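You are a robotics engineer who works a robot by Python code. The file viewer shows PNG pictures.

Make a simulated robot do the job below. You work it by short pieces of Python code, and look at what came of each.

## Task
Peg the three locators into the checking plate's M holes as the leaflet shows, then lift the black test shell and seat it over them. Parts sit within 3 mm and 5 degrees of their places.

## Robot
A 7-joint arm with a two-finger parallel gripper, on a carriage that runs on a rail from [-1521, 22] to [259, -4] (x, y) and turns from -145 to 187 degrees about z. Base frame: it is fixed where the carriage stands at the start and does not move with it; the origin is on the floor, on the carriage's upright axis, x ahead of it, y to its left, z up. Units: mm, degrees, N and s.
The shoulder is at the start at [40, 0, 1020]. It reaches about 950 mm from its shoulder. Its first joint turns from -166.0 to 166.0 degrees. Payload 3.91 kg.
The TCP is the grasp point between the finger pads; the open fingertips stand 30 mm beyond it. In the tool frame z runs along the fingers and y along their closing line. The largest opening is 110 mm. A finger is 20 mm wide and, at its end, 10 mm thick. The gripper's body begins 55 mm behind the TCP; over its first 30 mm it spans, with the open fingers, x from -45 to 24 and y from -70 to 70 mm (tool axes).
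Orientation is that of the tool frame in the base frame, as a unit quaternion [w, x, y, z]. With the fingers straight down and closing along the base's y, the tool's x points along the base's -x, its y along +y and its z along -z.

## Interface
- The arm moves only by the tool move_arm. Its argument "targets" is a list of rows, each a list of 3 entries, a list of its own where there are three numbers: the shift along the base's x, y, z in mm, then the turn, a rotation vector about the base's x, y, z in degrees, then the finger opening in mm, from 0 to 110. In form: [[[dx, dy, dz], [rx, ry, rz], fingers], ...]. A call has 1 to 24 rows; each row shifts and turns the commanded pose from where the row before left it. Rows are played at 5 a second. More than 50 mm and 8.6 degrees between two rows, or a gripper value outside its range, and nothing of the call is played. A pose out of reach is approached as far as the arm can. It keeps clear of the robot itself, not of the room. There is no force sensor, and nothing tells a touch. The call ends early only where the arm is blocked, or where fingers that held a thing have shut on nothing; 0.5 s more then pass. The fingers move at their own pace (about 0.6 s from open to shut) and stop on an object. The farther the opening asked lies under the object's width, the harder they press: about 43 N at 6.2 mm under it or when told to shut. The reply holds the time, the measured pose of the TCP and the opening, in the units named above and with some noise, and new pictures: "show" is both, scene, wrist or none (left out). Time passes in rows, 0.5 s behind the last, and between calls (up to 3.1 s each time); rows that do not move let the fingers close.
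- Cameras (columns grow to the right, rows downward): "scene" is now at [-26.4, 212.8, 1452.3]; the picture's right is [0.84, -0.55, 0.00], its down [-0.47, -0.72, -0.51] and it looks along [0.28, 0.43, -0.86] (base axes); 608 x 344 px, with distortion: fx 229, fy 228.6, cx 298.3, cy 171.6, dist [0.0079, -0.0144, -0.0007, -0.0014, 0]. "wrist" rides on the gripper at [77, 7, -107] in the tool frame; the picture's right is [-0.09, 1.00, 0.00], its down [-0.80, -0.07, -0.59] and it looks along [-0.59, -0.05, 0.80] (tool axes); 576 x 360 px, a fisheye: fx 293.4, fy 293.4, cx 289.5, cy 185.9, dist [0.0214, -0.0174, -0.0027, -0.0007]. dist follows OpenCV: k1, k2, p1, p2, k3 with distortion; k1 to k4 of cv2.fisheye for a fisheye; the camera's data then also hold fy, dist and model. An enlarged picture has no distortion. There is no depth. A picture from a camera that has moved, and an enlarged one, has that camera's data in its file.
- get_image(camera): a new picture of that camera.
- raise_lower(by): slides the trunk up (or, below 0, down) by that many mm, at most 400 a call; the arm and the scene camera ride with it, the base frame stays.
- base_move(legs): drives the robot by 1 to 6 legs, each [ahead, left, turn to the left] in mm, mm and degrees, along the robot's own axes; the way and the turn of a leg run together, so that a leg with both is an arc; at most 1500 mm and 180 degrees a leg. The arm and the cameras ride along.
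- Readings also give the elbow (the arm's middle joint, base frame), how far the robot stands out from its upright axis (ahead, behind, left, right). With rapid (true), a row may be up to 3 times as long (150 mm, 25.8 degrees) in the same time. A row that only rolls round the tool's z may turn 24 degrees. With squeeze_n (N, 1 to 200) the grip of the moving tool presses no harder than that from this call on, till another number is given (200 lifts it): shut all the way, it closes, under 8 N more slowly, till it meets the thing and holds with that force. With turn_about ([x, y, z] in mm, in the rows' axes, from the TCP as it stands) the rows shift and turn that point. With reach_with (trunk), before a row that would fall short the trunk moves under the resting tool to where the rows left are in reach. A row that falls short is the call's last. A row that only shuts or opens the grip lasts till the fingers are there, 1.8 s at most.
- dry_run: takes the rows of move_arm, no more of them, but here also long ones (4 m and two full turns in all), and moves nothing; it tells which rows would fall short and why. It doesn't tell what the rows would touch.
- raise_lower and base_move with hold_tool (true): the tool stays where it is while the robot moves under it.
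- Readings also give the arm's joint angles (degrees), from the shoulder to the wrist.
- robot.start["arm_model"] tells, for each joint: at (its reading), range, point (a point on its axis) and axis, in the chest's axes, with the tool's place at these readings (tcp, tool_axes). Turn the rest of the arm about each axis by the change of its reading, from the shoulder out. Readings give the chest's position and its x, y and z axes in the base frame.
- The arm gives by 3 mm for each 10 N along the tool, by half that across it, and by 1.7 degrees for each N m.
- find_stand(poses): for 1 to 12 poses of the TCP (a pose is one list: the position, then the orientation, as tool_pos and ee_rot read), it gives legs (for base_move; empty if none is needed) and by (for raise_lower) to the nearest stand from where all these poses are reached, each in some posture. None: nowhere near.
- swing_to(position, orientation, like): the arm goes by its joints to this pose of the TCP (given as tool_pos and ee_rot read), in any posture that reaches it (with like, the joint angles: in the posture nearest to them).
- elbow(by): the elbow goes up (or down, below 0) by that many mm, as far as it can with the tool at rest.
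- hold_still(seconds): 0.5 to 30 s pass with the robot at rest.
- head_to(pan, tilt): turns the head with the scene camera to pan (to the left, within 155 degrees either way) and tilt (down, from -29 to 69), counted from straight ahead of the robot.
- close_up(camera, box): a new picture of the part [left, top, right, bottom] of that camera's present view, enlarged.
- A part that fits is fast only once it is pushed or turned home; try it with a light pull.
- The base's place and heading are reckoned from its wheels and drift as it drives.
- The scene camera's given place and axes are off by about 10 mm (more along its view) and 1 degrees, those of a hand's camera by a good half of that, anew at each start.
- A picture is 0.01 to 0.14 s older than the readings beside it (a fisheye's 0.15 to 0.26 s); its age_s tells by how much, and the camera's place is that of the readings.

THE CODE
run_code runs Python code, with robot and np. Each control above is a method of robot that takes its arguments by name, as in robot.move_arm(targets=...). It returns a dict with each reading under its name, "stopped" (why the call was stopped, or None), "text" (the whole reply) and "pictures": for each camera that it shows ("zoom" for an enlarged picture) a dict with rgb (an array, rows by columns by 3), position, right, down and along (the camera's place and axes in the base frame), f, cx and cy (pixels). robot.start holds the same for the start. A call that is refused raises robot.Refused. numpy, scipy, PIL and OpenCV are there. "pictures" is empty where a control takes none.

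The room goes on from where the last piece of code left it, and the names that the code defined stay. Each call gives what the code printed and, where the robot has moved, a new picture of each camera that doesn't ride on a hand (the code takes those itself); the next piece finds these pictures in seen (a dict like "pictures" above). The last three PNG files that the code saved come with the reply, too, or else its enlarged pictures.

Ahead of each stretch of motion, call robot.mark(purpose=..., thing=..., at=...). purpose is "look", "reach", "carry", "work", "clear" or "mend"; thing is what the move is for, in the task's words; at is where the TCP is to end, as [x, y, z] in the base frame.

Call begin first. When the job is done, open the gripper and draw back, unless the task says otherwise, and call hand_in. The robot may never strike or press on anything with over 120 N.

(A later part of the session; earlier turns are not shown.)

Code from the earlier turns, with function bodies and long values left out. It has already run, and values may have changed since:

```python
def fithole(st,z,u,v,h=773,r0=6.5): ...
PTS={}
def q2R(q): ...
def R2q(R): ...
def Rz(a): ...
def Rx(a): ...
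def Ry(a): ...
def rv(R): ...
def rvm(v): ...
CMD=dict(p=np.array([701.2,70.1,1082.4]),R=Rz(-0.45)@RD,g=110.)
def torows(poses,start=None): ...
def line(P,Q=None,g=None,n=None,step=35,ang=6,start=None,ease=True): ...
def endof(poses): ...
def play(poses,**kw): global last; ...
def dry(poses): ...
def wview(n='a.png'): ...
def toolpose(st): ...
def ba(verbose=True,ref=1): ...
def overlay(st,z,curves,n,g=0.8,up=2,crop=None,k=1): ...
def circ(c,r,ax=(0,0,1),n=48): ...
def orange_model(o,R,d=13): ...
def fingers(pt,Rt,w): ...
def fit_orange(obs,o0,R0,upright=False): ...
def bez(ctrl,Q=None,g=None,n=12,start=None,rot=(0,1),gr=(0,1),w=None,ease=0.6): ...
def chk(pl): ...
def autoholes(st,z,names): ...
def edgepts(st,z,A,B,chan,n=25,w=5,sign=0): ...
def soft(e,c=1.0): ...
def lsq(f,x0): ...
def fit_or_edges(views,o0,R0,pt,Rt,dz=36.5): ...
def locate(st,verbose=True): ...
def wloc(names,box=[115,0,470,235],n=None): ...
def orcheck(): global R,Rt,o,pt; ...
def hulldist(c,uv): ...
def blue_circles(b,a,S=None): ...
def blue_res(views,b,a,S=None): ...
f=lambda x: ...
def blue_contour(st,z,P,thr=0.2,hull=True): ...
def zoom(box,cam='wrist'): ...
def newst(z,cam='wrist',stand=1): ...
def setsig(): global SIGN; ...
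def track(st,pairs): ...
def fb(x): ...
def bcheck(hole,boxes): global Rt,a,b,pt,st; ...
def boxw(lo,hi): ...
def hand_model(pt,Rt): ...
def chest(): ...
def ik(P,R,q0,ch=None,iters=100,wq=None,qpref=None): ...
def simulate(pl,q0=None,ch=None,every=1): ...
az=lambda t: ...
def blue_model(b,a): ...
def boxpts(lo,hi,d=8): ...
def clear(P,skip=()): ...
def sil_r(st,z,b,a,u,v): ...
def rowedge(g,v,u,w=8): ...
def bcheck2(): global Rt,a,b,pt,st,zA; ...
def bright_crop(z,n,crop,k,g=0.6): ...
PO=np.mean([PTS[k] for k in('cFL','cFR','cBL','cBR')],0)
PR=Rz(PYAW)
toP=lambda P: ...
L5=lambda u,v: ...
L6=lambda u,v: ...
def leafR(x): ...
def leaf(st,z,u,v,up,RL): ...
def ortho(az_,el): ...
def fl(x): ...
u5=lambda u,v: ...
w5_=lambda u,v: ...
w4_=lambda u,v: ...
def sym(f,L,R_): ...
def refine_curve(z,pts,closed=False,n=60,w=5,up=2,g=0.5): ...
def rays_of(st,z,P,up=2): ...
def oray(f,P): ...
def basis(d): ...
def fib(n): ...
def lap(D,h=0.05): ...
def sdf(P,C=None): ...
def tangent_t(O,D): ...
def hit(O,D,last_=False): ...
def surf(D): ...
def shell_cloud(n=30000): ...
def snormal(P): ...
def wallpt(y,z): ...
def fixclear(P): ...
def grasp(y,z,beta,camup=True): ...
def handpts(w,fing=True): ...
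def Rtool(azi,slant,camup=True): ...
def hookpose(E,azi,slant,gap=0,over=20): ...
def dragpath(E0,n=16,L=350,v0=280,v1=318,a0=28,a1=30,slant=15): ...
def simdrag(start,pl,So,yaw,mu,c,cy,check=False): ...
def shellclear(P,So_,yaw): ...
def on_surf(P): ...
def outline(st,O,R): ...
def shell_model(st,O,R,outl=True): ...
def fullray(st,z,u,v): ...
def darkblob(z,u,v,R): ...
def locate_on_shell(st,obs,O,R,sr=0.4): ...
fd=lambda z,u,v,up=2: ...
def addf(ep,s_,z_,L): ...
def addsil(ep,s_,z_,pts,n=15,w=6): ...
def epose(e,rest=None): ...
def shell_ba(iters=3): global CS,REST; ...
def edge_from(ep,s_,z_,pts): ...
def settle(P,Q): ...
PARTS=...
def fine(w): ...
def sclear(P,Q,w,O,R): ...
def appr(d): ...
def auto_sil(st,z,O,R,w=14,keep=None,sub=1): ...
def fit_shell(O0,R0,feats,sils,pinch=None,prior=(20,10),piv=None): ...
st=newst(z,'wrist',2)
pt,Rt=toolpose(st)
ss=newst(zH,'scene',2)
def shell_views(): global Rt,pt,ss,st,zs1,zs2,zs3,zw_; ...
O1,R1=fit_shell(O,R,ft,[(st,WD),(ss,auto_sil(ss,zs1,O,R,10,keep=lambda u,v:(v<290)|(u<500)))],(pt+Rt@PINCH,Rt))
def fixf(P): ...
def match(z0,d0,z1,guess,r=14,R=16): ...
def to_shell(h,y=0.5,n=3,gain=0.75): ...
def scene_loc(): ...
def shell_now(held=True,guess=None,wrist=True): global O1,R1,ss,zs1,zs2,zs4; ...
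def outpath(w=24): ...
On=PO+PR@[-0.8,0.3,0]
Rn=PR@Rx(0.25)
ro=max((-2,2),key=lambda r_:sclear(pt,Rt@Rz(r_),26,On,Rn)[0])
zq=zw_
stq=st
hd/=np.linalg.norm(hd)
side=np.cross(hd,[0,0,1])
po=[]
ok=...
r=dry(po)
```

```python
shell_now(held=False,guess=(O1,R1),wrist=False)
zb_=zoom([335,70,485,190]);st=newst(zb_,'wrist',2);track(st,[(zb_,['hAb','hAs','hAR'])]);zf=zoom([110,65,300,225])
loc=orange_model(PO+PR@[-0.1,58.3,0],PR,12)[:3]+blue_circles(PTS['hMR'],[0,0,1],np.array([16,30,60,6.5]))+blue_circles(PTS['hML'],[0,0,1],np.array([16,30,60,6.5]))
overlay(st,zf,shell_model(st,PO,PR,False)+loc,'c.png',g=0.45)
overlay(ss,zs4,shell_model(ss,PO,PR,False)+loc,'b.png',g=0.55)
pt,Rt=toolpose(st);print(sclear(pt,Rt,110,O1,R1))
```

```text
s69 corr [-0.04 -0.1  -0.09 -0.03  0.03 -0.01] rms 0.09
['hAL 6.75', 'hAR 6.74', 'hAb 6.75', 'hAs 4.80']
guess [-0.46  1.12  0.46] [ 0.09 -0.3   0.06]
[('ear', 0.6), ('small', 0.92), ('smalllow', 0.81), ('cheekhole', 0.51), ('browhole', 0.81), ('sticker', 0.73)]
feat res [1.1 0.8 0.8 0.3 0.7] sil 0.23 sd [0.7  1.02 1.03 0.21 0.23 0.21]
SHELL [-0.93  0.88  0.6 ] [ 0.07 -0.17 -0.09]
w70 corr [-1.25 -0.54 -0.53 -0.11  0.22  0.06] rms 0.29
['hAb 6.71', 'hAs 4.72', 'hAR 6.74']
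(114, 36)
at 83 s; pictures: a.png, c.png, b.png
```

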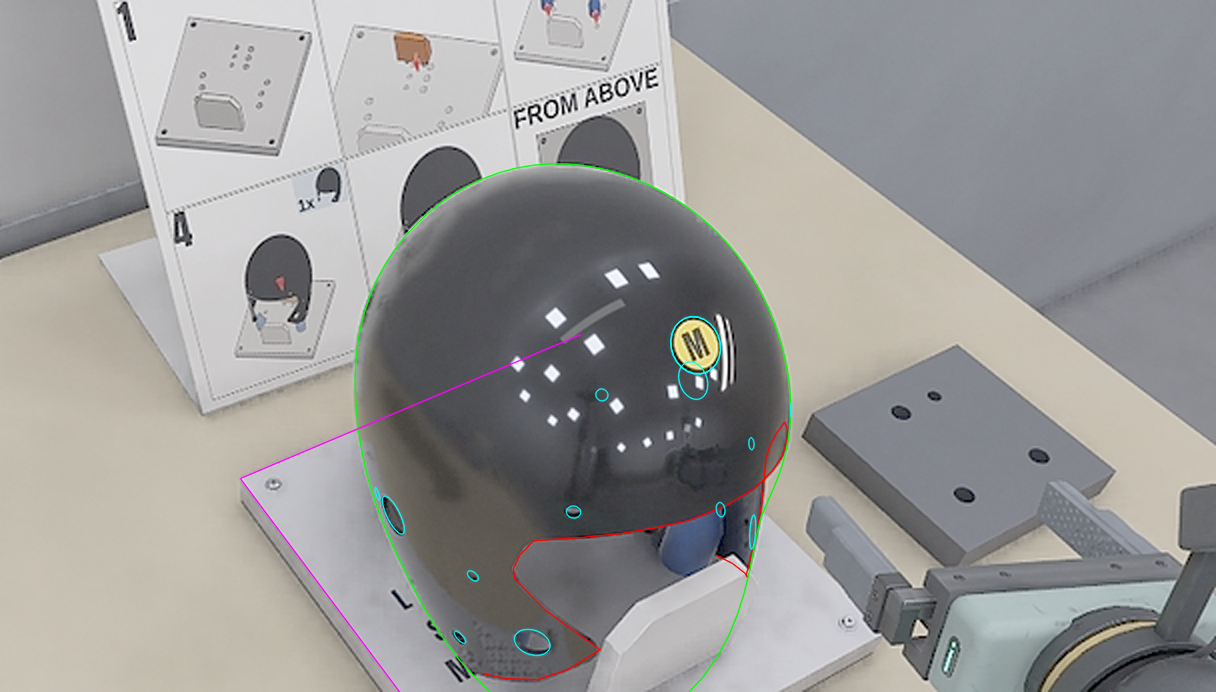

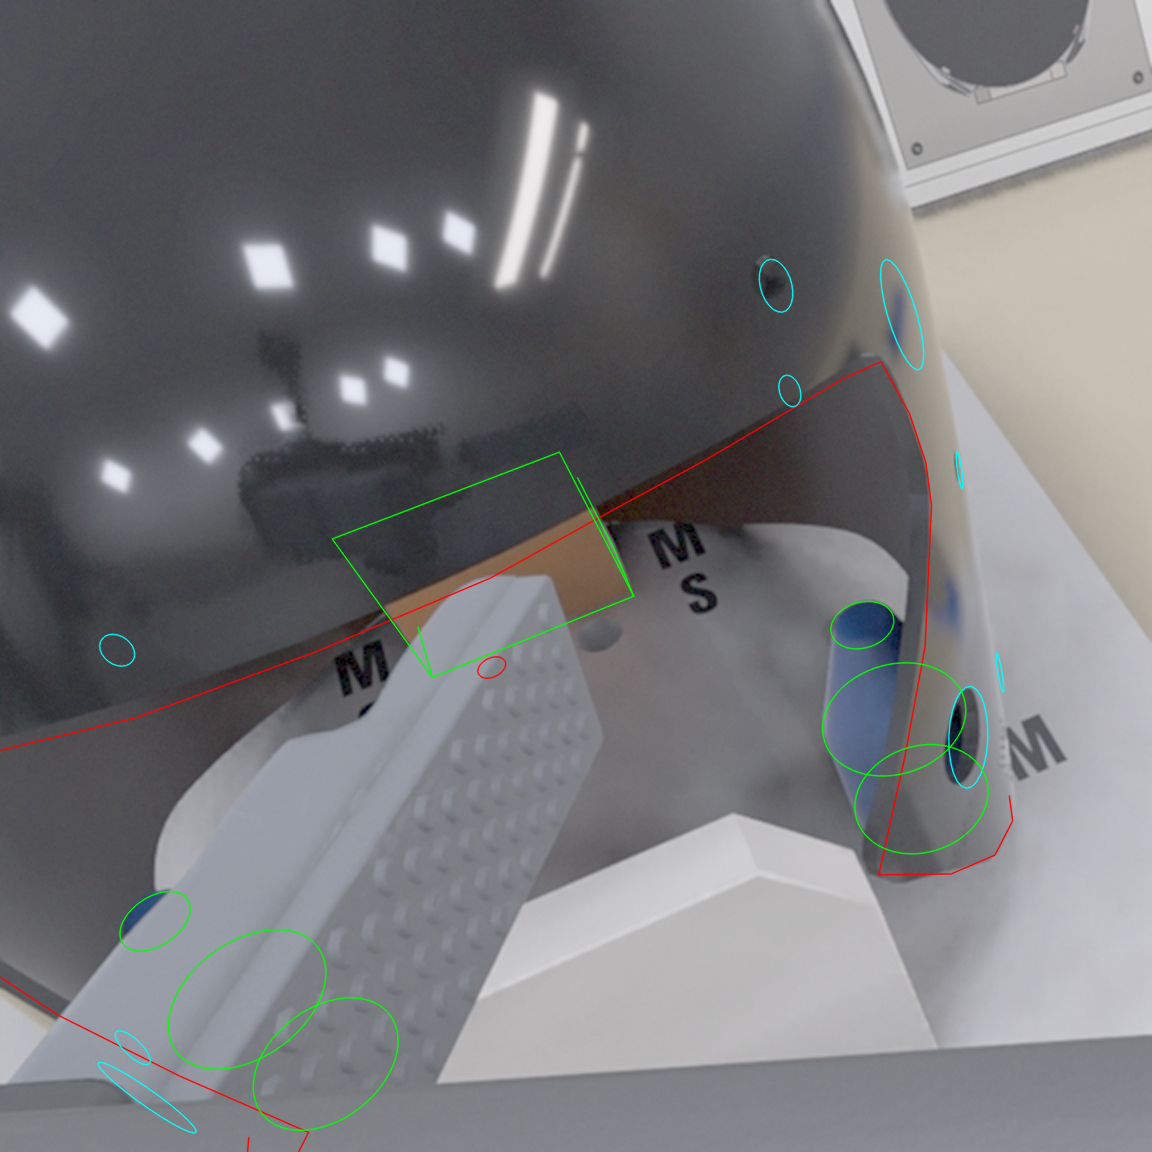

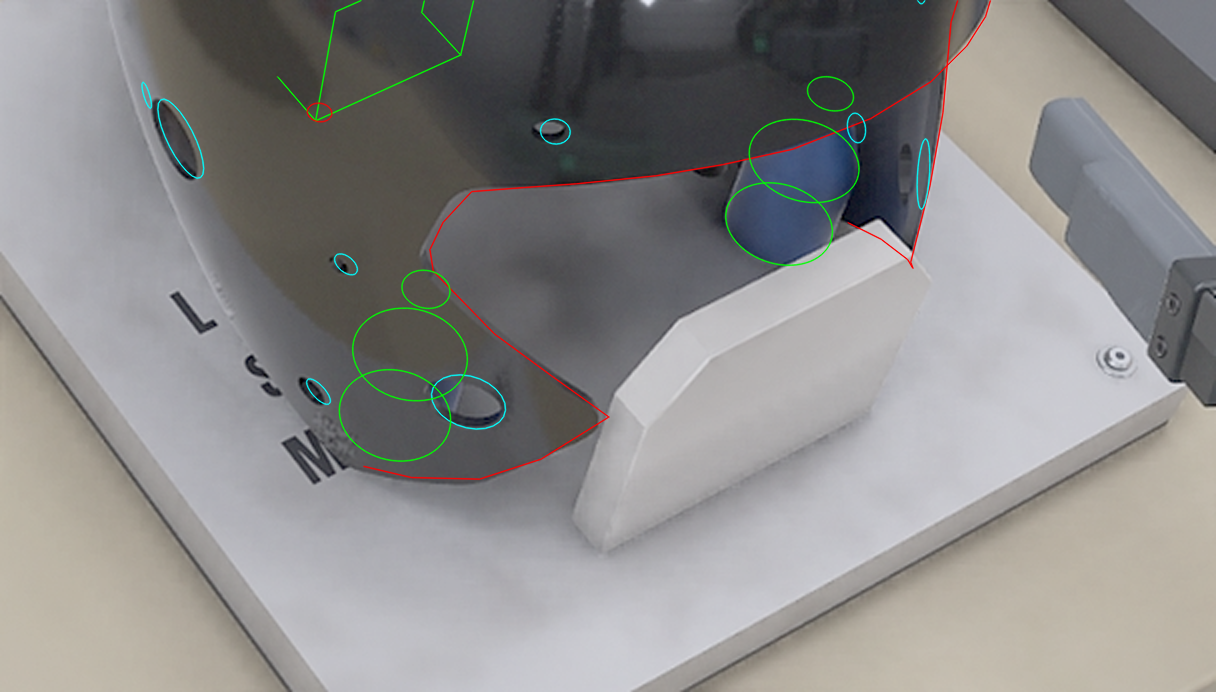

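```python
tg=CMD['p']+[55,-35,30];pl=line(tg,n=3);r=dry(pl)
if 'every row' in r['text']:
    robot.mark(purpose='clear',thing='black test shell',at=tg.round(1).tolist())
    play(pl)
shell_now(held=False,guess=(O1,R1),wrist=False)
print(sclear(CMD['p'],CMD['R'],110,O1,R1))
```

```text
every row is in reach
t 84.1 stopped None | pos [717.8, 297.5, 1008.9] err [0.79 1.27 2.01] roterr [ 0.19 -0.04 -0.28] grip 110.0 q [83.2, 74.0, 90.5, 131.4, -136.9, 18.0, -115.2] chest [249.6, -3.9, 1024.9]
s71 corr [-0.02 -0.08 -0.04 -0.02  0.01 -0.01] rms 0.09
['hAL 6.68 BAD', 'hAR 6.72', 'hAb 6.74', 'hAs 4.79']
guess [-0.93  0.88  0.6 ] [ 0.07 -0.17 -0.09]
[('ear', 0.61), ('small', 0.9), ('smalllow', 0.81), ('cheekhole', 0.52), ('browhole', 0.83), ('sticker', 0.72)]
feat res [1.  0.8 0.6 0.3 0.6] sil 0.29 sd [0.7  1.02 1.03 0.21 0.23 0.22]
SHELL [-0.75  1.12  0.4 ] [ 0.11 -0.18 -0.1 ]
(158, 90)
at 84 s; pictures: scene, a.png, b.png
```

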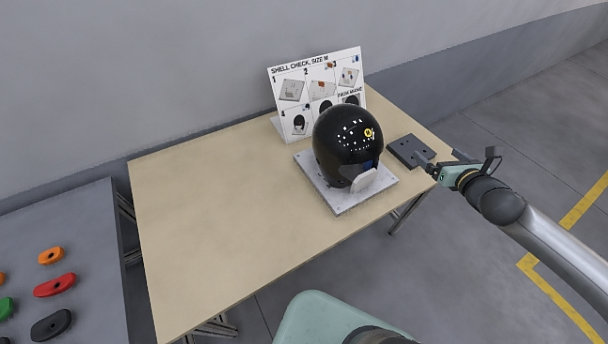

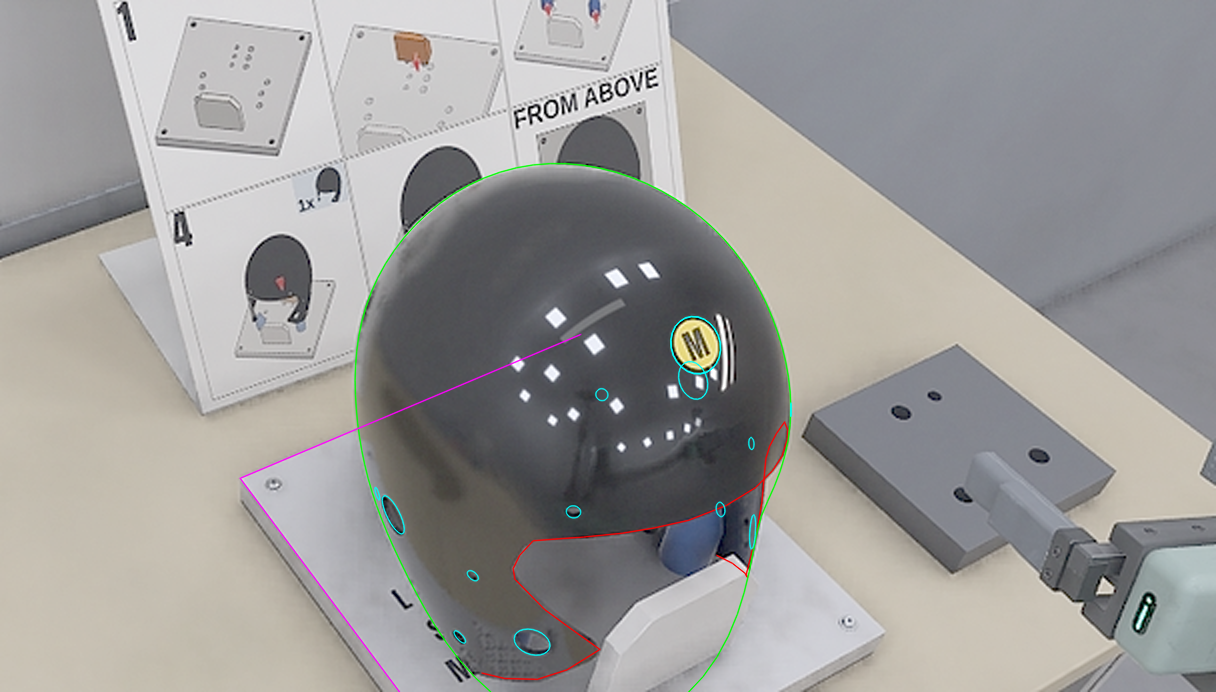

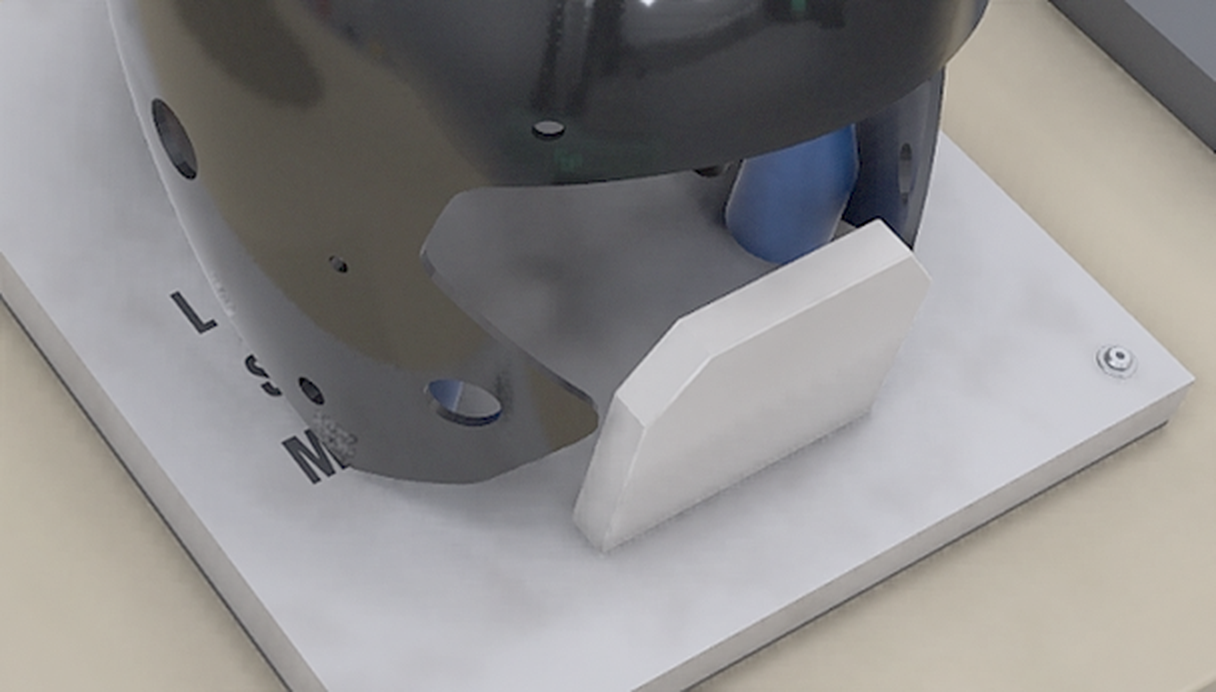

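Request:
hand_in()

```text
Handed in.
```

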